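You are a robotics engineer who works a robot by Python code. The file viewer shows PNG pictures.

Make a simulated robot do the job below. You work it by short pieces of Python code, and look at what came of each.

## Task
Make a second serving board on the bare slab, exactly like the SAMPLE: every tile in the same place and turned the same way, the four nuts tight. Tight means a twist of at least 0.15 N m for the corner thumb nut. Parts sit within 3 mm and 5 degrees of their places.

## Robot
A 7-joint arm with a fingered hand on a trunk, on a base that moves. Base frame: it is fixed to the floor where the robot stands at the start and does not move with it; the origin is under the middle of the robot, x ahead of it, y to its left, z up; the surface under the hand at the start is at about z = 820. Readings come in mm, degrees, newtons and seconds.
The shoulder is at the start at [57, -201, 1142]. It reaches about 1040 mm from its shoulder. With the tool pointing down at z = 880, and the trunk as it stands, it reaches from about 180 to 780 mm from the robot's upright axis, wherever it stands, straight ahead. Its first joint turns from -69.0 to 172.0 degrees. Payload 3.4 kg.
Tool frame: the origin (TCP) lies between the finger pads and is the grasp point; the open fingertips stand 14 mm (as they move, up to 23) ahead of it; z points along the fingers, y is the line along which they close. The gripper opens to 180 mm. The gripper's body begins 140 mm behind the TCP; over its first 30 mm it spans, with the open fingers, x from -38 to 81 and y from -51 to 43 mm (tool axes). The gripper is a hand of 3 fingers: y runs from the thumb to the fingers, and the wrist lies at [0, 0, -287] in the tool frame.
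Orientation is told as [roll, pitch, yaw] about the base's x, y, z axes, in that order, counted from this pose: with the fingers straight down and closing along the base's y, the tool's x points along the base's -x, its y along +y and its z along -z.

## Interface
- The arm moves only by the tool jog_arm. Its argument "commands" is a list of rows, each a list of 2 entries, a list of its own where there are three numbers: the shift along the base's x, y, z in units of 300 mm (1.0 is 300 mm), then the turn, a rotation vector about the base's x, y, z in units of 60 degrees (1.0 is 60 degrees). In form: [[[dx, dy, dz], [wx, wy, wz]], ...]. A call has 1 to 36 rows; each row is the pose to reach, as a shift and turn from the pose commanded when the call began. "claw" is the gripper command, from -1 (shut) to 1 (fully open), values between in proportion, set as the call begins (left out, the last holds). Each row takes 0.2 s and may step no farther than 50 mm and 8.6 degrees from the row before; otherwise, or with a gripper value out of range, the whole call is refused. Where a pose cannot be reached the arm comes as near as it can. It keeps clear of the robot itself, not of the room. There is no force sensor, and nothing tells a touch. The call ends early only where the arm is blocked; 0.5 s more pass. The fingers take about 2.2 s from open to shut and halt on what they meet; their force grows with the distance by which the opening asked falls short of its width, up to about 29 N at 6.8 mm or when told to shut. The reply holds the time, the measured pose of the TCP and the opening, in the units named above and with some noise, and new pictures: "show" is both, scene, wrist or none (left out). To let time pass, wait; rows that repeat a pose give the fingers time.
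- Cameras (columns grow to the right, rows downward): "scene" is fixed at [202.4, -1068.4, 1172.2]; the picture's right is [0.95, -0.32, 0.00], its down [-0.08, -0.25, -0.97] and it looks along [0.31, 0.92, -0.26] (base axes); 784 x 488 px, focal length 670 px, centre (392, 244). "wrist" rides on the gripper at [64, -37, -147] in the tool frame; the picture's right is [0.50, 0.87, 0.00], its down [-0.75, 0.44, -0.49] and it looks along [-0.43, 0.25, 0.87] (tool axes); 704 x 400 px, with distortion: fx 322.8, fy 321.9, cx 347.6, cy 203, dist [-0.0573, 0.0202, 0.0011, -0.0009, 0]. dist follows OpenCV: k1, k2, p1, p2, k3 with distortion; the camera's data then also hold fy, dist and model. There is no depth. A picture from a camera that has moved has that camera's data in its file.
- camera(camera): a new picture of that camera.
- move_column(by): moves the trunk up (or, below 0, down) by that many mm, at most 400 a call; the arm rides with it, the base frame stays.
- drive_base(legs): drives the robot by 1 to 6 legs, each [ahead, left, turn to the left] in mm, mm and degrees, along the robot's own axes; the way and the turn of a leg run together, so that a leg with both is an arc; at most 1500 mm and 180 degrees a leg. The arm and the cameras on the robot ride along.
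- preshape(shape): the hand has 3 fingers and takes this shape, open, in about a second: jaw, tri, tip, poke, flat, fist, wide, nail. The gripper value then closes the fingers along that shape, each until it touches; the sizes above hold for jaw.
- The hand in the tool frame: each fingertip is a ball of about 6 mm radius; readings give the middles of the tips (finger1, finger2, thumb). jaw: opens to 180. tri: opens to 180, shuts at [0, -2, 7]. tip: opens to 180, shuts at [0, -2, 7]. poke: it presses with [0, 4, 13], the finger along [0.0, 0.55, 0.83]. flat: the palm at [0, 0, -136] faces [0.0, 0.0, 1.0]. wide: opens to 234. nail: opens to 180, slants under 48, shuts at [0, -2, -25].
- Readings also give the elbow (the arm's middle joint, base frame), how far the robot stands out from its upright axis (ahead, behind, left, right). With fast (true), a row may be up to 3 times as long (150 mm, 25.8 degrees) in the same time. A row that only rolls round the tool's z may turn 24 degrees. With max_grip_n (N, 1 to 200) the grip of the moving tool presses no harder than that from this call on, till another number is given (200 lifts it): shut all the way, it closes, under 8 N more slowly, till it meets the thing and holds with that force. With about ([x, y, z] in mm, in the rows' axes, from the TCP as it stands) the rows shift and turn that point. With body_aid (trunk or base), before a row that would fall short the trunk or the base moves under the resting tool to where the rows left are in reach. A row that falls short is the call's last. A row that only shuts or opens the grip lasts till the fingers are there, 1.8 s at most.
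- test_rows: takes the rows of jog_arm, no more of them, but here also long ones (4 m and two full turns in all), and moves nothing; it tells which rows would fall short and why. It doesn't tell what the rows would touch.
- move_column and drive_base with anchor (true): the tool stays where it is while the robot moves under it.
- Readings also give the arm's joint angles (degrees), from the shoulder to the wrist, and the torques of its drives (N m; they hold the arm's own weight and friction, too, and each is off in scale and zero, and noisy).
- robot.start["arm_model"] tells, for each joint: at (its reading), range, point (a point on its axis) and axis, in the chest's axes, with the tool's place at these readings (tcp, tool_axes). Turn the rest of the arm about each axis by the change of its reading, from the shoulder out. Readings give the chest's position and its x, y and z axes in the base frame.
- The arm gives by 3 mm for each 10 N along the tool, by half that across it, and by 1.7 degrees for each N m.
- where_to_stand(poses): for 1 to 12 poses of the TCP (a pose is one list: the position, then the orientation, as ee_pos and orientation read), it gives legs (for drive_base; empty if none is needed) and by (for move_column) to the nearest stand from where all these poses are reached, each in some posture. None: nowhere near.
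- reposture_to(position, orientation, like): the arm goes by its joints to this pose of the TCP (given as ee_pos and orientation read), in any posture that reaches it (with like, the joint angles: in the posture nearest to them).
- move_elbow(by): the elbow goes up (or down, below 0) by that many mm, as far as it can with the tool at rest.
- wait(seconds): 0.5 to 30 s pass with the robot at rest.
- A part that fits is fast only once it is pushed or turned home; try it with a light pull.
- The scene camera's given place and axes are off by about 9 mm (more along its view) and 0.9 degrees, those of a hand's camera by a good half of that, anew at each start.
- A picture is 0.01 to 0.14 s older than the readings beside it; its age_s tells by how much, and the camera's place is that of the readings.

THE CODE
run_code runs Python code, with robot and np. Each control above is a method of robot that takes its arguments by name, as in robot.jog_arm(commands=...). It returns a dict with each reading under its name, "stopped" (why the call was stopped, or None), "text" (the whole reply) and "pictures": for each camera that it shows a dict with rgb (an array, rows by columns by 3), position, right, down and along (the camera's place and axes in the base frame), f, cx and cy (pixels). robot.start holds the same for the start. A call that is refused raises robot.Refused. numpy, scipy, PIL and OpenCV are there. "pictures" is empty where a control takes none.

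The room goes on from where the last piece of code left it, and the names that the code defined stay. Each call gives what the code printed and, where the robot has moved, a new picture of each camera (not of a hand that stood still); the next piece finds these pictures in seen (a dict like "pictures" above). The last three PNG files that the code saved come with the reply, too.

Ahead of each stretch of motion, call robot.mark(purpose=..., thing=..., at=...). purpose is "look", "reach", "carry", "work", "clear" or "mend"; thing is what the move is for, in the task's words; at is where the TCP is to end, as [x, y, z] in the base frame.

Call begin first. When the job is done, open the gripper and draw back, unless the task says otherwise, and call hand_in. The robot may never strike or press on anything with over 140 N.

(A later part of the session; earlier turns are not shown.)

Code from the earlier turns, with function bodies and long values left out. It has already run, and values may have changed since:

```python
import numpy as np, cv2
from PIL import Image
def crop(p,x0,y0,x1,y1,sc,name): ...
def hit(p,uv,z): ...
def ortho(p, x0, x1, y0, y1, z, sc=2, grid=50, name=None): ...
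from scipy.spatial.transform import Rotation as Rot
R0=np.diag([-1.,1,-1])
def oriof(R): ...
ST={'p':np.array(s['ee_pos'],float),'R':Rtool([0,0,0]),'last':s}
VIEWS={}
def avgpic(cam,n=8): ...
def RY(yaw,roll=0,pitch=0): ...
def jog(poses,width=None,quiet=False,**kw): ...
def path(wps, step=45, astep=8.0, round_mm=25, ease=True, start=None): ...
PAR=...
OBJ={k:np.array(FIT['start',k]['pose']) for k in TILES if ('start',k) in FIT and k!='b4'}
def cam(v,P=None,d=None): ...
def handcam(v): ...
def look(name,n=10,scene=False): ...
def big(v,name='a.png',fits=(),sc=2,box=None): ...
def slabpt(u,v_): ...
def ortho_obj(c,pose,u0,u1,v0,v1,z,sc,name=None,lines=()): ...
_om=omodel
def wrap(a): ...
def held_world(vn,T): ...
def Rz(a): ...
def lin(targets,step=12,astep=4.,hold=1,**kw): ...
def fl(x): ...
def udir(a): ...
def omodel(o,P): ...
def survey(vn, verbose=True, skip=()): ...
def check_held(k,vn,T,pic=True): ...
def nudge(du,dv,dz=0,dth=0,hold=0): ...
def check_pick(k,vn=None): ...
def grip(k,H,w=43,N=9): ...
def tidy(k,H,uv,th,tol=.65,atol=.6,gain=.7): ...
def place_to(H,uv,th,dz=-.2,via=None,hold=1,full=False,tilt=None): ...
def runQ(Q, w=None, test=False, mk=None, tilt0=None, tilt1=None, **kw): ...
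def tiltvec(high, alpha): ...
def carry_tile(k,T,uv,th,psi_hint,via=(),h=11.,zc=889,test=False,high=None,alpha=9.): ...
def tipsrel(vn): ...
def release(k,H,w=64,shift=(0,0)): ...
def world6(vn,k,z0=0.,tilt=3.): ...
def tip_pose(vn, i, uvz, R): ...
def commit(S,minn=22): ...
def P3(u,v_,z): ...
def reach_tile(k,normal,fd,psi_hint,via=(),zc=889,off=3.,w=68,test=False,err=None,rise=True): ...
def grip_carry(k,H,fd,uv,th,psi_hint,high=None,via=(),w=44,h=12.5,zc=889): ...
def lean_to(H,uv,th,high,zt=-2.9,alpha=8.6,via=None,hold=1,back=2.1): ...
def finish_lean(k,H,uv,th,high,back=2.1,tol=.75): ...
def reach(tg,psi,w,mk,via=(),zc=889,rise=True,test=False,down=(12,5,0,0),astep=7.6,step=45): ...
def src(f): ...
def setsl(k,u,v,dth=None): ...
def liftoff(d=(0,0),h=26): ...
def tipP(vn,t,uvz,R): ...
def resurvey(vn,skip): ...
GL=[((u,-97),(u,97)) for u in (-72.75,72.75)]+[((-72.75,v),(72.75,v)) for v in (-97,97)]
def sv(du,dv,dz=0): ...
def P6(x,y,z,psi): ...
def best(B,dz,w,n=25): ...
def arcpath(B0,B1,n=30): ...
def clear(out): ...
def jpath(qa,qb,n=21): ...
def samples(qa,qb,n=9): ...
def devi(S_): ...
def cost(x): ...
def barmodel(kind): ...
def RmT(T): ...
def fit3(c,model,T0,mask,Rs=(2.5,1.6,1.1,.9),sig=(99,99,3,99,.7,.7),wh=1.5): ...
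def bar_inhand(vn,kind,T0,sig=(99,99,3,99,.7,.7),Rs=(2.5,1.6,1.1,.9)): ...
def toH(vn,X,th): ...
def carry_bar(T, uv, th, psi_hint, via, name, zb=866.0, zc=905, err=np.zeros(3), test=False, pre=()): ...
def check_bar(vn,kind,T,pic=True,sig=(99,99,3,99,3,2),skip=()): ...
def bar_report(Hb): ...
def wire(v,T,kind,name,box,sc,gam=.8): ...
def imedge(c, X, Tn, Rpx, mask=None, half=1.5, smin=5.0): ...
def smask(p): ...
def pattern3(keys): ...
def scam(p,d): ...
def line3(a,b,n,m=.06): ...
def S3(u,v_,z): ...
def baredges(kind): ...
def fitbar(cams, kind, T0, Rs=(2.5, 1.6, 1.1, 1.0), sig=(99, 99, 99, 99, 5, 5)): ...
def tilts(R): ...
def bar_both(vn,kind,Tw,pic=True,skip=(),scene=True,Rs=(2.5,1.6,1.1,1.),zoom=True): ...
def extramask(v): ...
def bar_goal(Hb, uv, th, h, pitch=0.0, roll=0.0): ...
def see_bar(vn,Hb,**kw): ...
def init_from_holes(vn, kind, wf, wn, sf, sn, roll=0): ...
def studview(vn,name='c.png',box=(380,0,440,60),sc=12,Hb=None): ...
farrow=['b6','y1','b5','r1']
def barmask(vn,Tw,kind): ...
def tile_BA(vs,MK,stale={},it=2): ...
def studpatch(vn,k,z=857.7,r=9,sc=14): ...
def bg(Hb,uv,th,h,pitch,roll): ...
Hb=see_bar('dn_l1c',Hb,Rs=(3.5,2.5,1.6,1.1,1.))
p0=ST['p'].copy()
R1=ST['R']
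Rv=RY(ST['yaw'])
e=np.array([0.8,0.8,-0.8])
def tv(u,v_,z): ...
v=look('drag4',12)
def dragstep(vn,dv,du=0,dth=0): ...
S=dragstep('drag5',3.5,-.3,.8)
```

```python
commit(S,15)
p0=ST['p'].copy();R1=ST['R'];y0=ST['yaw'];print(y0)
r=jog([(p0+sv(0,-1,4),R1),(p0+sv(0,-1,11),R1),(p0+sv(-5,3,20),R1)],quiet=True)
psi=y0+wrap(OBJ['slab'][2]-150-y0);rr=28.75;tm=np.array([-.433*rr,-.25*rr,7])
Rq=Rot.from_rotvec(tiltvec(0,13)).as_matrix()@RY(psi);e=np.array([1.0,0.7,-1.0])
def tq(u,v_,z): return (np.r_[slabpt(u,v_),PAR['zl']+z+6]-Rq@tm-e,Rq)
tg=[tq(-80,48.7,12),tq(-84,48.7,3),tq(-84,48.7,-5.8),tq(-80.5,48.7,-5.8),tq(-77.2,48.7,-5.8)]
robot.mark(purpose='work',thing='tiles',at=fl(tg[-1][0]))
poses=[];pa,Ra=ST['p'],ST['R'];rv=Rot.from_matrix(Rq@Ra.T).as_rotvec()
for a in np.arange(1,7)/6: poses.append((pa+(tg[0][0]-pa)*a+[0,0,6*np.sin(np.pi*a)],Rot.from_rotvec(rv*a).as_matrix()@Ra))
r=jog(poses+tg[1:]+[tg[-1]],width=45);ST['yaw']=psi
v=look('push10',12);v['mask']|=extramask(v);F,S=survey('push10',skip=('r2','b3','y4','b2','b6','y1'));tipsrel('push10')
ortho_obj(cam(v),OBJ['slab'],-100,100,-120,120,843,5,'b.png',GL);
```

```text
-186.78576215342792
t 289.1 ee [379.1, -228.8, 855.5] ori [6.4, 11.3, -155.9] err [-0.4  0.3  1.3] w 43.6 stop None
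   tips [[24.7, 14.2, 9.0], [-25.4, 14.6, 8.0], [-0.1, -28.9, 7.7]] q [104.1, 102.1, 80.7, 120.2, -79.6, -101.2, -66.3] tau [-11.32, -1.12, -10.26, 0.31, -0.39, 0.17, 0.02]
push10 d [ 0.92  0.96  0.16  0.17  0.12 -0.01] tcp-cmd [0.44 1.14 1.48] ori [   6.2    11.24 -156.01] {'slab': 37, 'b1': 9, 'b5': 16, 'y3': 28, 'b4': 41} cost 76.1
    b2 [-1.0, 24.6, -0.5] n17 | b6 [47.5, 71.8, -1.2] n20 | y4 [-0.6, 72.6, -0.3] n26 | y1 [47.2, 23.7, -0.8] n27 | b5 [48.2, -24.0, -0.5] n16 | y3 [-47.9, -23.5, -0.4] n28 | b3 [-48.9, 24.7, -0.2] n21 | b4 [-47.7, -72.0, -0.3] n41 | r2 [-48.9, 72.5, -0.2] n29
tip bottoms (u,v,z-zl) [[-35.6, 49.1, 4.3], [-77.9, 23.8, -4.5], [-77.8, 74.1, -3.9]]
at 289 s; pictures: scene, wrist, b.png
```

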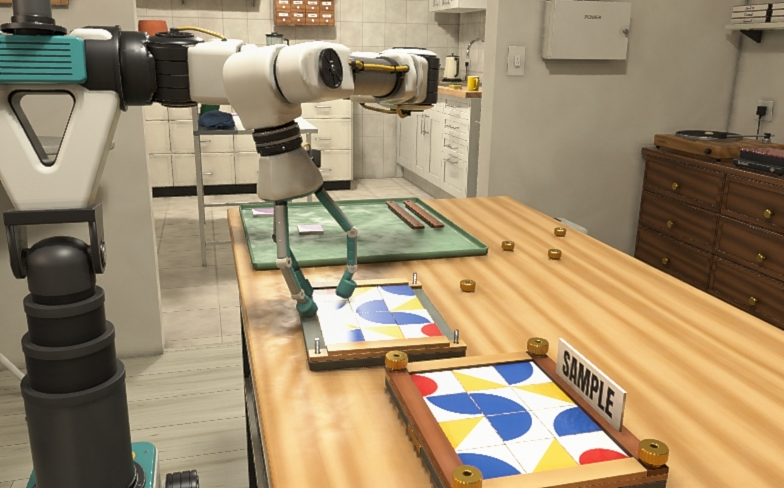

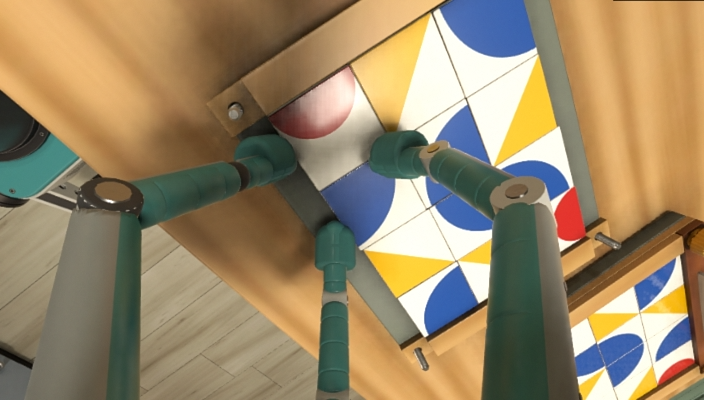

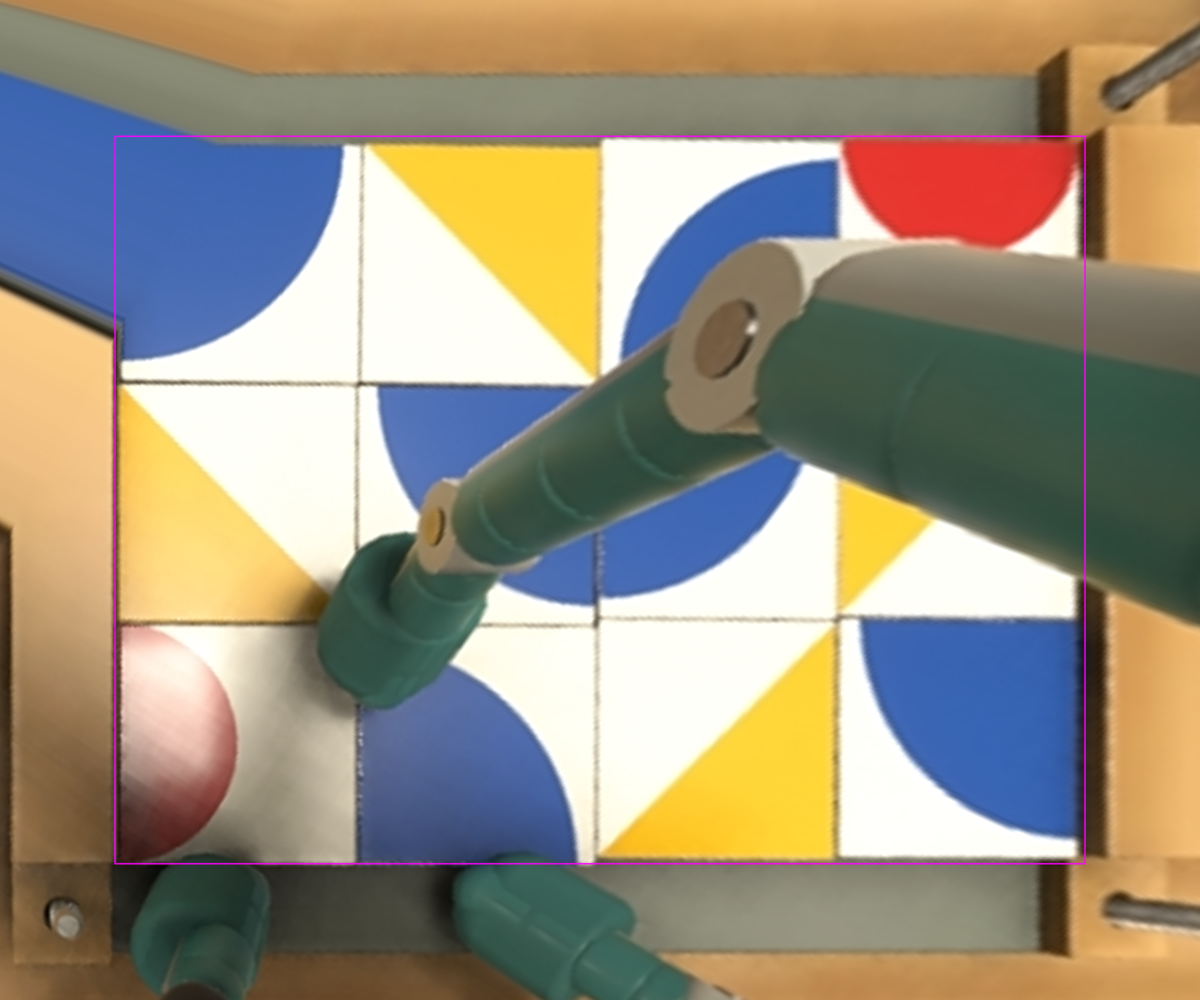

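```python
r=nudge(1.6,0,-1.0,0,hold=1)
v=look('push11',12);v['mask']|=extramask(v);F,S=survey('push11',skip=('r2','b3','y4','b2','b6','y1'));tipsrel('push11')
ortho_obj(cam(v),OBJ['slab'],-100,100,-120,120,843,5,'b.png',GL);
```

```text
t 290.6 ee [381.0, -229.0, 855.9] ori [6.4, 11.2, -156.0] err [-0.1  0.2  2.7] w 43.8 stop None
   tips [[24.7, 14.2, 9.0], [-25.4, 14.6, 8.0], [-0.1, -28.9, 7.7]] q [104.2, 101.9, 80.7, 119.9, -79.4, -100.9, -65.9] tau [-10.68, -1.26, -9.78, 0.56, 0.0, -0.1, 0.05]
push11 d [ 1.37  0.93 -0.89 -0.14  0.25 -0.11] tcp-cmd [1.1  0.89 1.65] ori [   6.47   10.91 -156.07] {'slab': 49, 'b1': 9, 'b5': 16, 'y3': 28, 'b4': 41} cost 281.1
    b2 [0.0, 24.6, -0.1] n17 | b6 [48.3, 72.1, -0.9] n20 | y4 [0.5, 72.7, -0.5] n25 | y1 [47.9, 23.9, -0.3] n27 | b5 [48.2, -24.0, -0.6] n16 | y3 [-47.9, -23.7, -0.5] n28 | b3 [-47.6, 24.8, 0.1] n21 | b4 [-47.8, -72.5, -0.3] n41 | r2 [-47.5, 72.8, -0.3] n28
tip bottoms (u,v,z-zl) [[-33.3, 48.9, 3.4], [-75.7, 23.6, -5.1], [-75.5, 73.9, -4.8]]
at 291 s; pictures: scene, wrist, b.png
```

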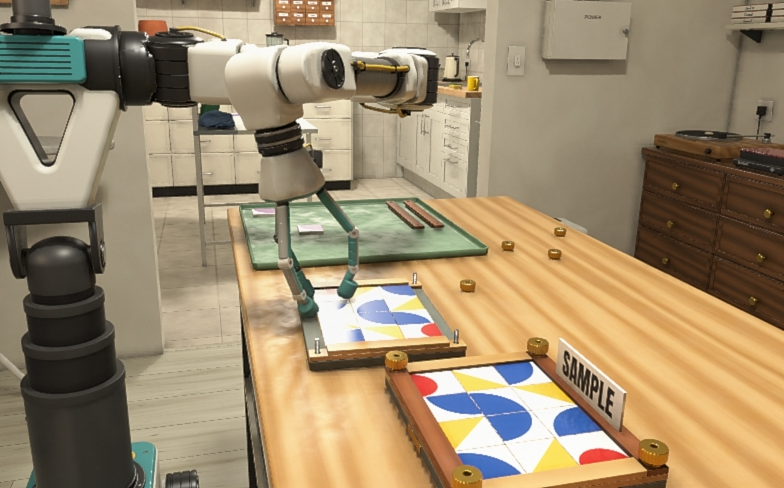

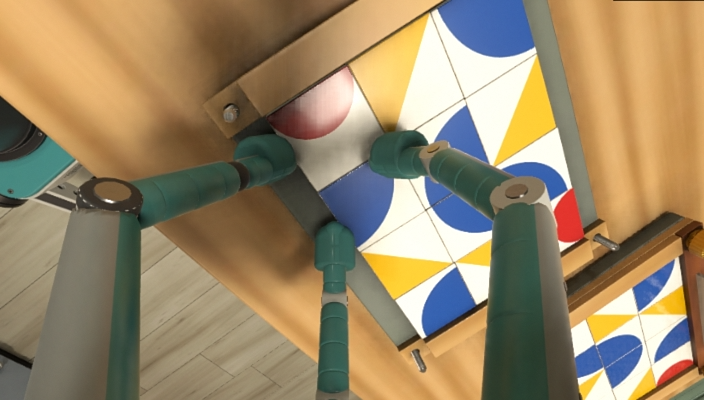

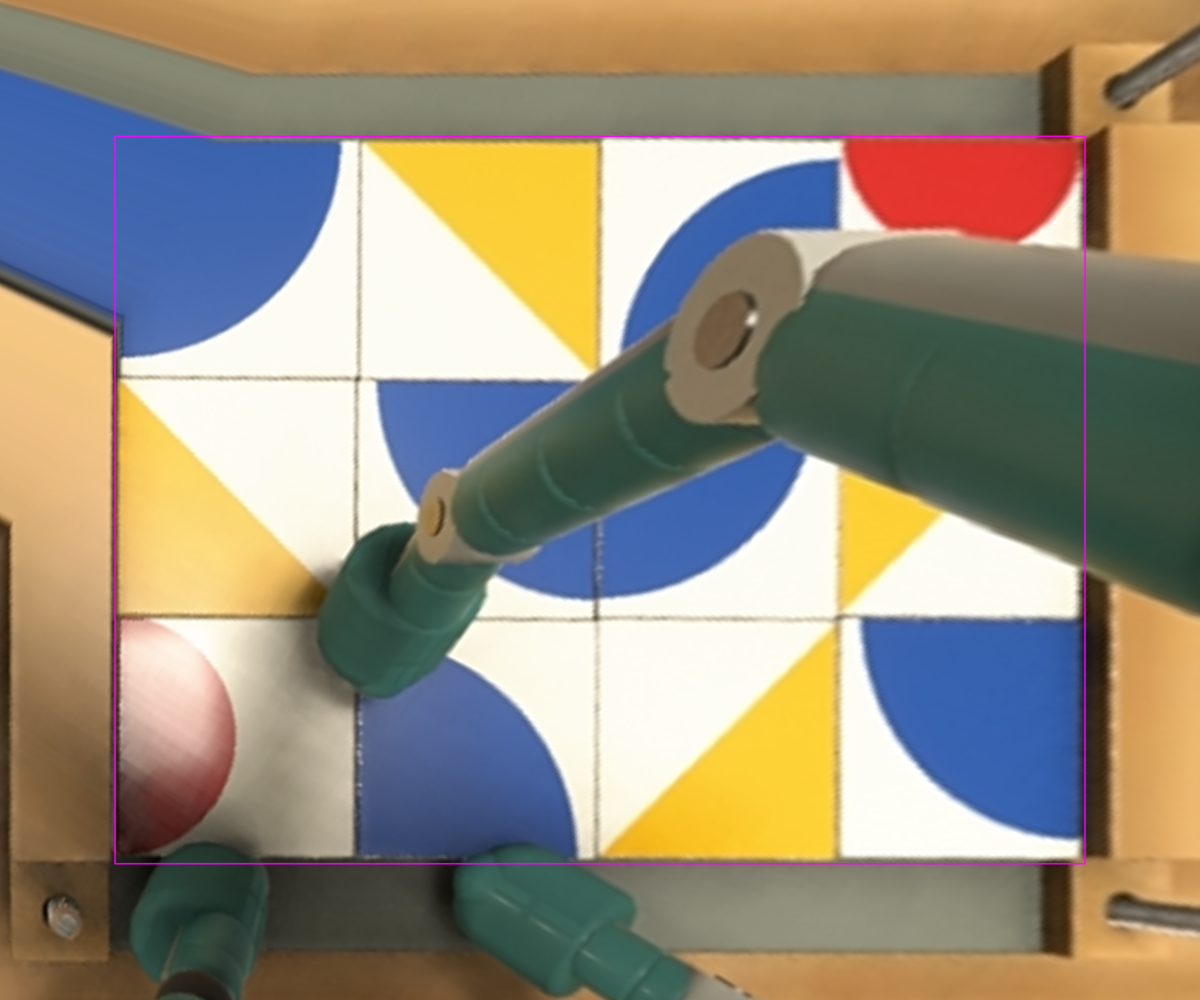

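```python
_om0=globals().get('_om0',_om)
SLABSEL={'f':lambda M:(abs(M[:,1])<93)}
def _om(o,P):
    out=_om0(o,P)
    if o=='slab':
        M,N,z=out;s=SLABSEL['f'](M);return M[s],N[s],(z[s] if np.ndim(z) else z)
    return out
print(len(omodel('slab',PAR)[0]))
S=resurvey('push11',('r2','b3','y4','b2','b6','y1'));commit(S,16)
for vn,P in [('pk_l1',[(82.7,160.5),(10,176.3)]),('pk_b3',[(597.5,341),(606,369)])]:
    print(vn,hit(cam(VIEWS[vn]),np.array(P),837.5).round(1).tolist())
ims=[ortho(cam(VIEWS[vn]),640,760,130,400,837.5,2.5,20) for vn in ['pk_l1','pk_b3','pk_r2','h_y3']]
Image.fromarray(np.vstack([np.hstack(ims[:2]),np.hstack(ims[2:])])).save('a.png')
```

```text
52
push11 d [ 1.36  0.82  0.07  0.5   0.12 -0.1 ] tcp-cmd [1.1  0.78 2.61] ori [   5.92   11.29 -156.17] {'slab': 31, 'b1': 9, 'b5': 16, 'y3': 28, 'b4': 41} cost 59.2
    b2 [0.4, 24.3, -0.6] n17 | b6 [49.1, 71.7, -0.7] n20 | y4 [1.0, 72.6, -0.6] n26 | y1 [48.6, 23.6, -0.7] n27 | b5 [48.5, -24.2, -0.8] n16 | y3 [-47.9, -23.6, -0.4] n28 | b3 [-47.6, 24.5, 0.1] n21 | b4 [-47.7, -71.8, -0.5] n41 | r2 [-47.5, 72.6, -0.4] n28
pk_l1 [[707.8, 149.3, 837.5], [666.0, 151.3, 837.5]]
pk_b3 [[675.1, 367.6, 837.5], [716.6, 364.7, 837.5]]
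at 291 s; pictures: a.png
```

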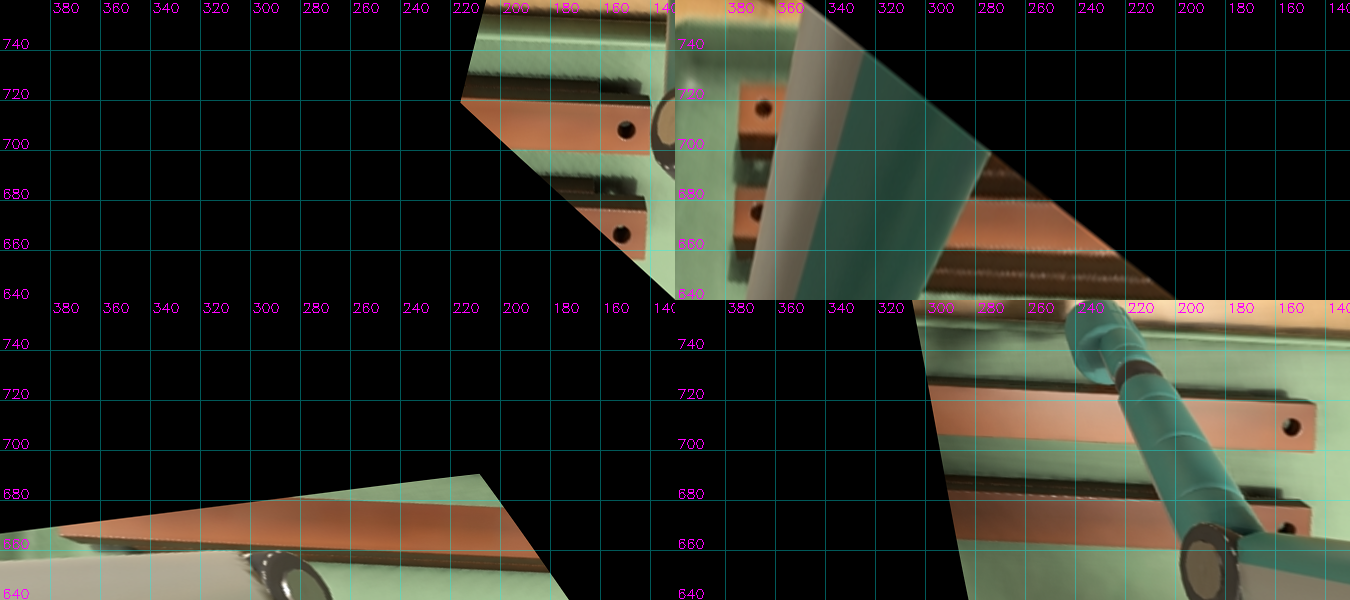

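```python
OBJ['d1']=np.array([671,259.5,-92.4]);OBJ['d2']=np.array([712.6,257.5,-92.4])
def leave(tg,psi,w,mk,via=(),d=(0,0),zc=895,down=(5,0,0),h0=24,astep=7.4,test=False):
    p0=ST['p'].copy();y=ST['yaw'];dd=sv(*d);pa=p0+dd+[0,0,h0];tg=np.array(tg,float);top=tg+[0,0,down[0]+8]
    pts=[np.r_[pa[:2],max(zc,pa[2]+10)]]+[np.r_[q[:2],zc] for q in via]+[np.r_[tg[:2],max(zc-6,top[2]+8)]]
    Ls=np.r_[0,np.cumsum([np.linalg.norm(pts[i+1]-pts[i]) for i in range(len(pts)-1)])]
    wps=[(q,y+(psi-y)*l/Ls[-1]) for q,l in zip(pts,Ls)]+[(top,psi)]
    Q=path(wps,round_mm=16,start=(pa,y),astep=astep)
    Q=np.vstack([np.r_[p0+dd*.7+[0,0,3],y],np.r_[p0+dd+[0,0,11],y],np.r_[pa,y],Q]+[np.r_[tg+[0,0,k],psi] for k in down])
    return runQ(Q,w,test,mk)
psi=-92.4;tg=np.r_[OBJ['d1'][:2]-18*udir(psi)+5.5*udir(psi+90),861]
r=leave(tg,psi,42,('reach','dark frame bar',tg-[0,0,22]),via=[(500,-80),(620,160)],d=(-3,0))
v=look('h_d1',12);c=cam(v)
T,R_,F=fitbar([(c,v['mask']|extramask(v),1,True)],'d',np.r_[OBJ['d1'][:2],837.5,psi,0,0],Rs=(4,2.5,1.6,1.1,1),sig=(99,99,1.5,99,.1,.1));print(T.round(2),F[0]['good'].sum(),len(F[0]['good']),c['tcp']-ST['p']);big(v,fits=F)
```

```text
t 295.8 ee [676.1, 277.2, 861.8] ori [0.1, 0.1, -92.5] err [-1.1 -0.1  0.8] w 41.0 stop None
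   tips [[24.0, 13.9, 8.0], [-24.1, 14.4, 6.6], [0.1, -27.4, 7.4]] q [95.8, 19.0, 86.9, 99.5, -88.9, -93.6, -27.8] tau [16.36, 2.37, -11.67, 0.89, -0.76, 0.06, -0.03]
[ 6.6983e+02  2.5822e+02  8.3731e+02 -9.2650e+01 -0.0000e+00  5.0000e-02] 104 122 [-0.98397676  0.07362947  0.72611167]
at 296 s; pictures: scene, wrist, a.png
```

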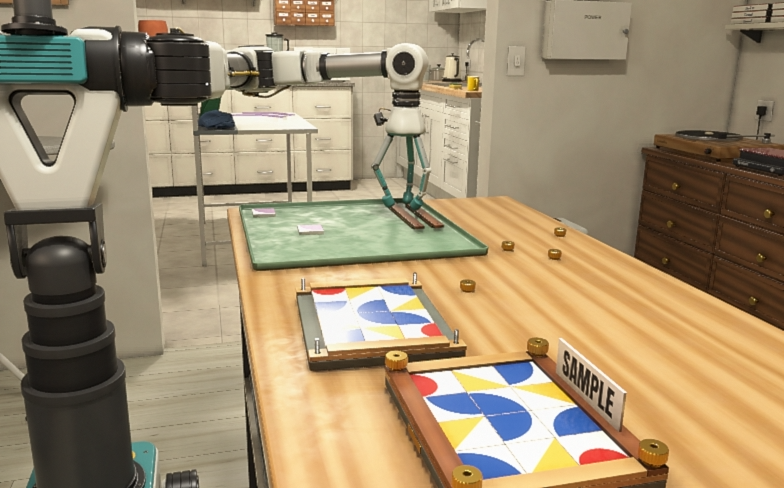

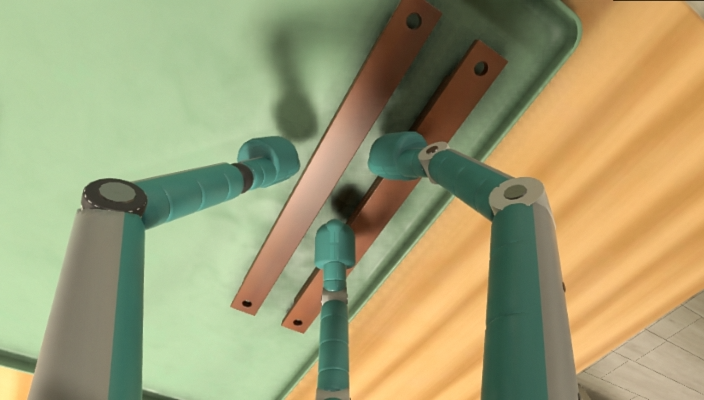

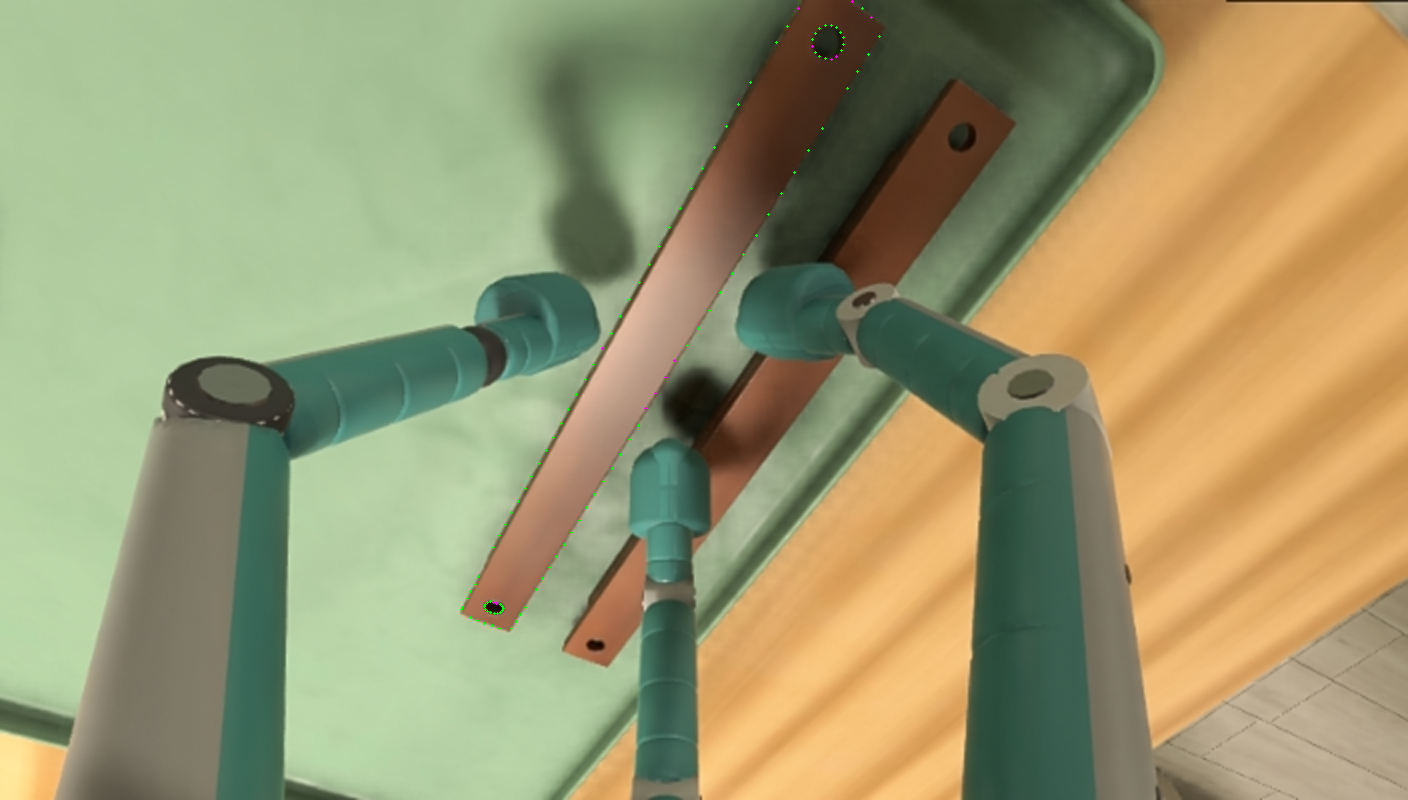

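```python
T2,_,F2=fitbar([(c,v['mask']|extramask(v),1,True)],'d',np.r_[OBJ['d2'][:2]-[1.2,1.3],837.4,psi,0,0],Rs=(4,2.5,1.6,1.1,1),sig=(99,99,1.5,99,.1,.1));print(T2.round(2),F2[0]['good'].sum(),len(F2[0]['good']));OBJ['d2']=T2[[0,1,3]]
Td=T.copy();e=c['tcp']-ST['p'];psi=ST['yaw']+wrap(Td[3]-oriof(c['Rt'])[2])
tg=np.r_[Td[:2]-18*udir(Td[3])+5.6*udir(Td[3]+90),Td[2]+1.3]-e
r=jog([(tg+[0,0,d],RY(psi)) for d in (15,8,3,0,0)]);ST['yaw']=psi
def inhand_bar(vn,kind,T0,sig=(99,99,3,99,.2,.2),Rs=(4,2.5,1.6,1.1,1)):
    v=VIEWS[vn];T,R_,F=fitbar([(handcam(v),v['mask']|extramask(v),1,True)],kind,T0,Rs=Rs,sig=sig)
    t=np.array(v['tips'])@R0;L=(t-T[:3])@R_;print('in hand',T.round(2).tolist(),F[0]['good'].sum(),len(F[0]['good']),'tips in bar frame',L.round(1).tolist());return T,F
v=look('pk_d1',10);Th,F=inhand_bar('pk_d1','d',toH('pk_d1',Td[:3],Td[3]))
if abs(Th[1]+5.6)<2.5 and Th[2]>-2.8:
    r=jog([(ST['p'],ST['R'])],width=24,max_grip_n=4.5)
    v=look('g_d1',10);Th[1]=-5.5;Th,F=inhand_bar('g_d1','d',Th,sig=(99,99,3,99,2,.5))
big(v,fits=F)
```

```text
[ 7.1187e+02  2.5618e+02  8.3709e+02 -9.2670e+01  2.0000e-02  1.0000e-02] 115 160
t 297.1 ee [677.6, 276.5, 839.2] ori [0.1, 0.1, -92.5] err [0.4 0.6 1.3] w 40.8 stop None
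   tips [[24.0, 13.9, 8.0], [-24.1, 14.4, 6.6], [0.1, -27.4, 7.4]] q [94.1, 19.1, 89.3, 99.5, -86.9, -92.1, -28.0] tau [15.7, 1.82, -10.25, 2.2, -0.54, 0.16, -0.02]
in hand [17.72, -6.18, -1.56, -0.11, 0.03, 0.12] 104 122 tips in bar frame [[-41.7, 20.0, -6.5], [6.4, 20.6, -5.0], [-17.8, -21.3, -5.9]]
t 298.5 ee [677.5, 276.1, 839.0] ori [0.0, 0.0, -92.5] err [0.3 0.2 1.1] w 27.0 stop None
   tips [[13.1, 8.9, 6.9], [-13.9, 7.8, 5.9], [0.6, -19.9, 7.3]] q [94.1, 19.1, 89.4, 99.5, -86.9, -92.0, -28.0] tau [15.93, 2.45, -11.4, 1.4, -0.64, 0.14, 0.02]
in hand [17.88, -5.32, -0.33, -0.07, 0.55, 0.45] 95 122 tips in bar frame [[-30.9, 14.1, -7.0], [-4.0, 13.1, -5.7], [-18.4, -14.7, -7.0]]
at 299 s; pictures: scene, wrist, a.png
```

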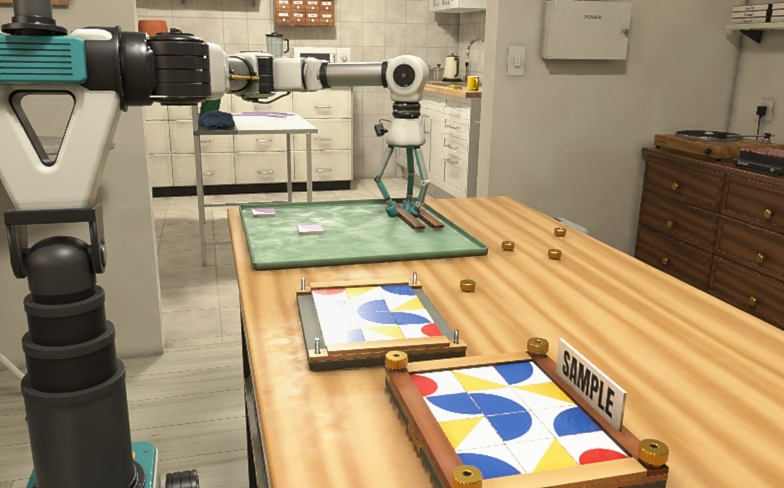

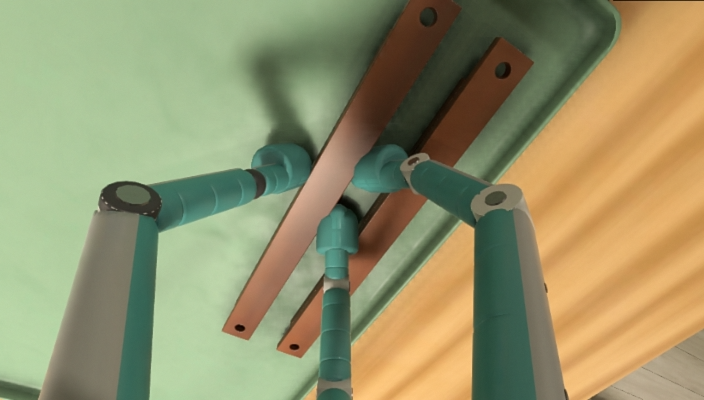

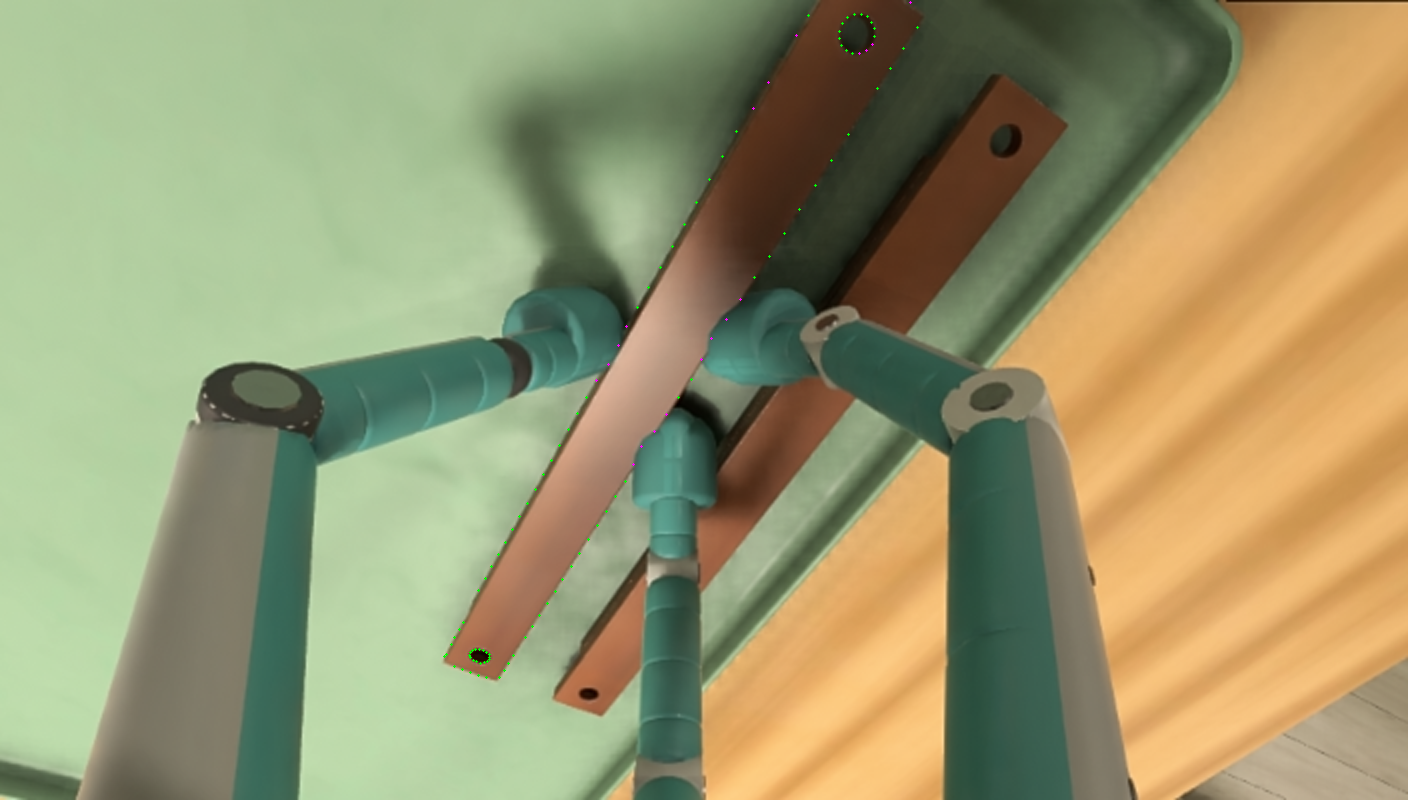

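```python
p0=ST['p'].copy();robot.mark(purpose='carry',thing='dark frame bar',at=fl(np.r_[slabpt(-77,18),850]))
r=jog([(p0+[0,0,d],ST['R']) for d in (3,9,18,30)])
v=look('lf_d1',10);v['scene']=avgpic('scene',8);Th,F=inhand_bar('lf_d1','d',Th,sig=(99,99,3,99,4,4),Rs=(6,4,2.5,1.6,1.1,1));big(v,fits=F)
```

```text
t 299.9 ee [677.2, 274.7, 867.7] ori [0.1, 0.1, -92.5] err [-0.  -1.2 -0.2] w 26.8 stop None
   tips [[13.1, 8.9, 6.9], [-14.2, 8.9, 5.6], [0.6, -19.9, 7.3]] q [96.0, 19.2, 86.1, 99.8, -89.2, -94.4, -28.4] tau [16.34, 2.29, -11.09, 0.97, -0.72, 0.07, 0.02]
in hand [18.12, -5.88, -1.77, -0.36, 0.57, 1.29] 93 122 tips in bar frame [[-31.2, 14.5, -6.0], [-3.9, 14.7, -4.1], [-18.5, -14.2, -5.8]]
at 300 s; pictures: scene, wrist, a.png
```

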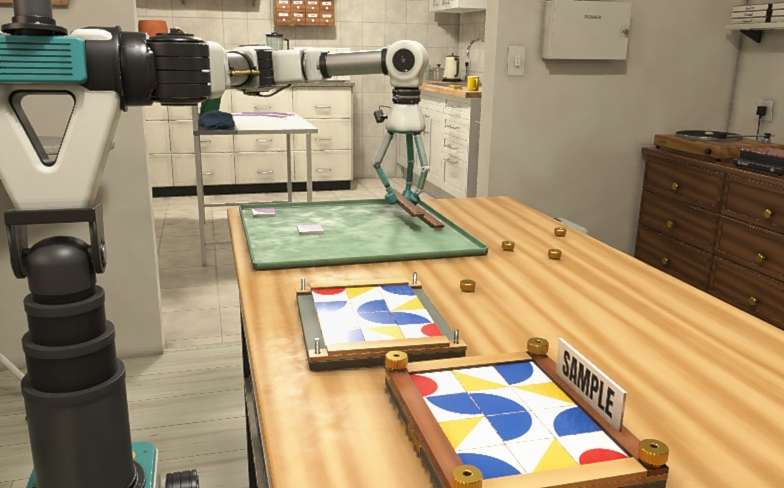

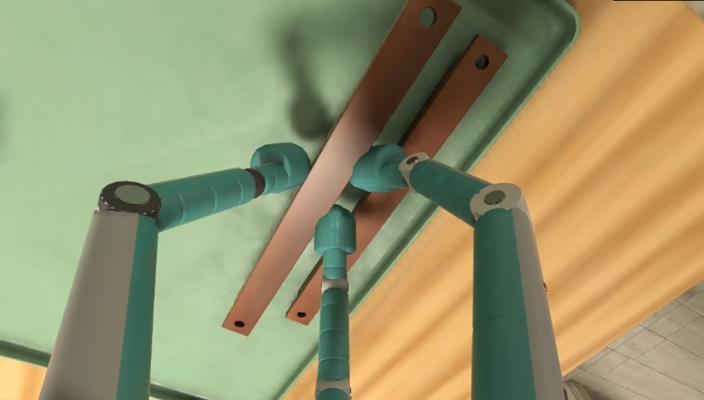

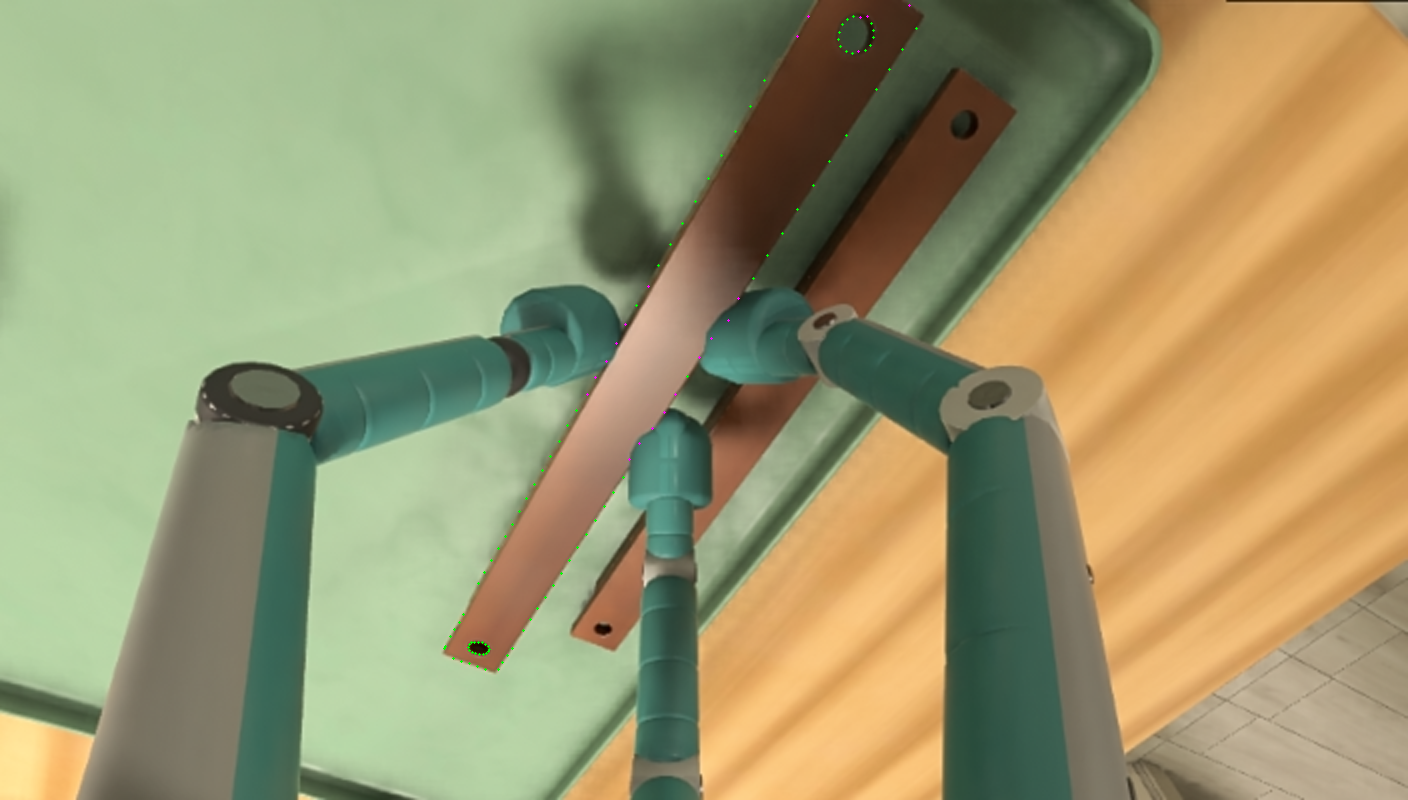

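```python
r=carry_bar(Th,(-82.75,0),-90,-96,[(600,80),(470,-120)],'dark frame bar',zb=864.,err=np.array([1.2,.6,-1.]))
v=look('hv_d1',12,scene=True)
Image.fromarray(cv2.resize(v['rgb'].astype(np.uint8),None,fx=2,fy=2,interpolation=cv2.INTER_CUBIC)).save('a.png')
s=v['scene'];Image.fromarray(cv2.resize(s['rgb'][230:390,260:500].astype(np.uint8),None,fx=6,fy=6,interpolation=cv2.INTER_CUBIC)).save('b.png')
```

```text
t 305.2 ee [365.7, -258.7, 879.1] ori [-0.6, -1.5, -96.3] err [ 2.  -0.8  0.8] w 27.5 stop None
   tips [[13.7, 7.9, 6.6], [-14.2, 8.9, 5.6], [0.6, -19.9, 7.3]] q [105.5, 100.0, 76.0, 111.3, -90.5, -94.8, -116.8] tau [-11.0, -1.55, -10.97, 0.93, -0.65, 0.23, 0.06]
at 305 s; pictures: scene, wrist, a.png, b.png
```

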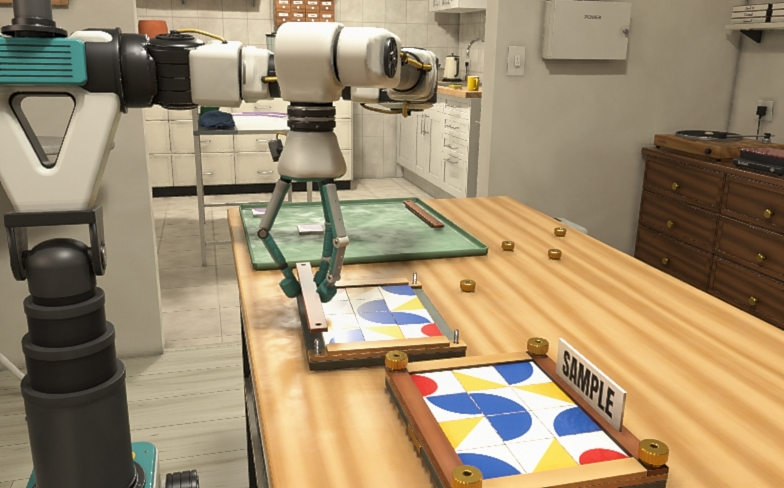

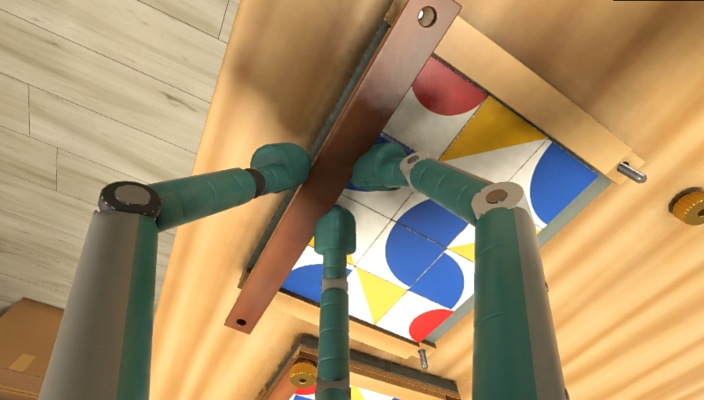

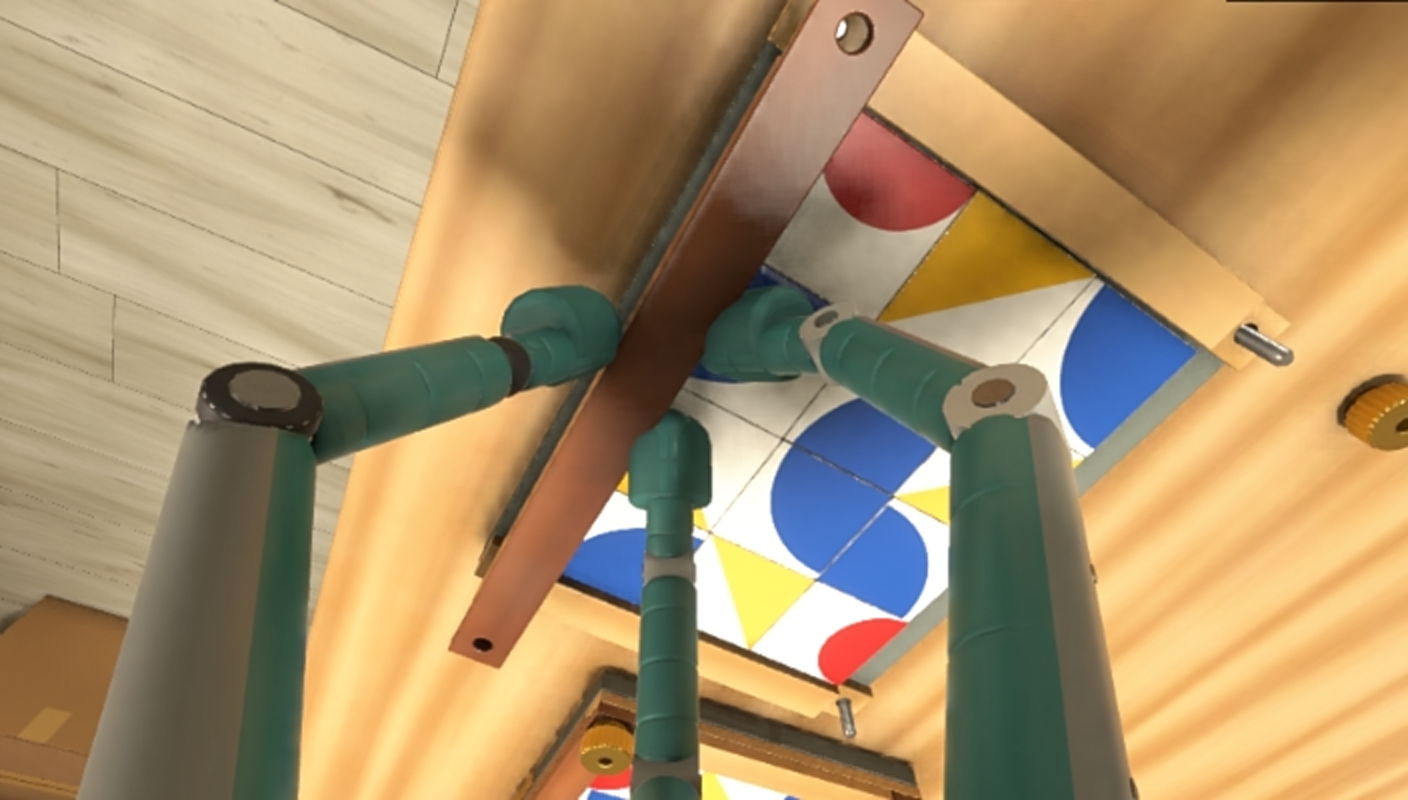

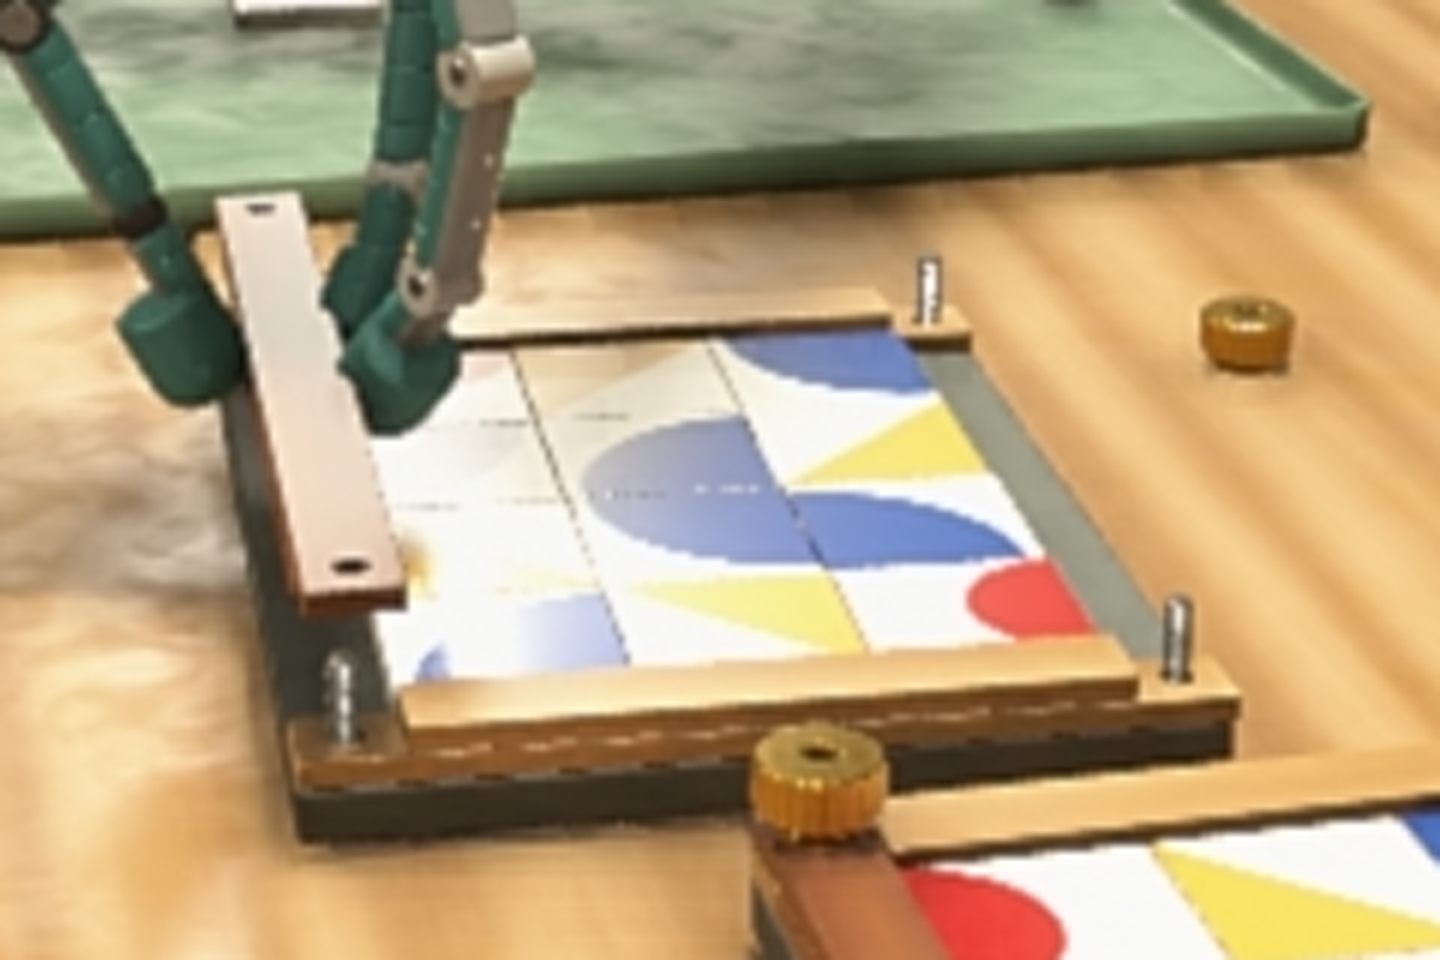

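```python
v=VIEWS['hv_d1'];v['d']=np.zeros(6)
X,Rt=held_world('hv_d1',Th);e=Rot.from_matrix(Rt).as_euler('ZYX',degrees=True)
Hb=bar_both('hv_d1','d',np.r_[X,e[0],e[2],e[1]],Rs=(4.5,2.5,1.6,1.1,1.))
studview('hv_d1','c.png',(400,0,460,50),14,Hb)
```

```text
hv_d1 d [ 0.83  0.45 -0.52  0.08  0.02 -0.2 ] tcp-cmd [ 2.81 -0.47  0.27] ori [ -0.59  -1.43 -96.46] {'slab': 10, 'b2': 9, 'b6': 14, 'b1': 14, 'y2': 32, 'y4': 27, 'b5': 24, 'r1': 32, 'b4': 14, 'r2': 17} cost 146.8
   in hand [18.73, -5.76, -1.89, 0.06, 0.4, 2.5] ['97/122', '38/84']
   hole at stud [-82.75 107.  ] off (u,v,above stud top) [ 1.46 -1.37 15.2 ]
   hole at stud [ -82.75 -107.  ] off (u,v,above stud top) [ 2.02 -1.34 11.2 ]
   bar [-80.99  -1.47  34.21 -89.85] tilt uv [ 0.2  -1.07]
at 305 s; pictures: a.png, b.png, c.png
```

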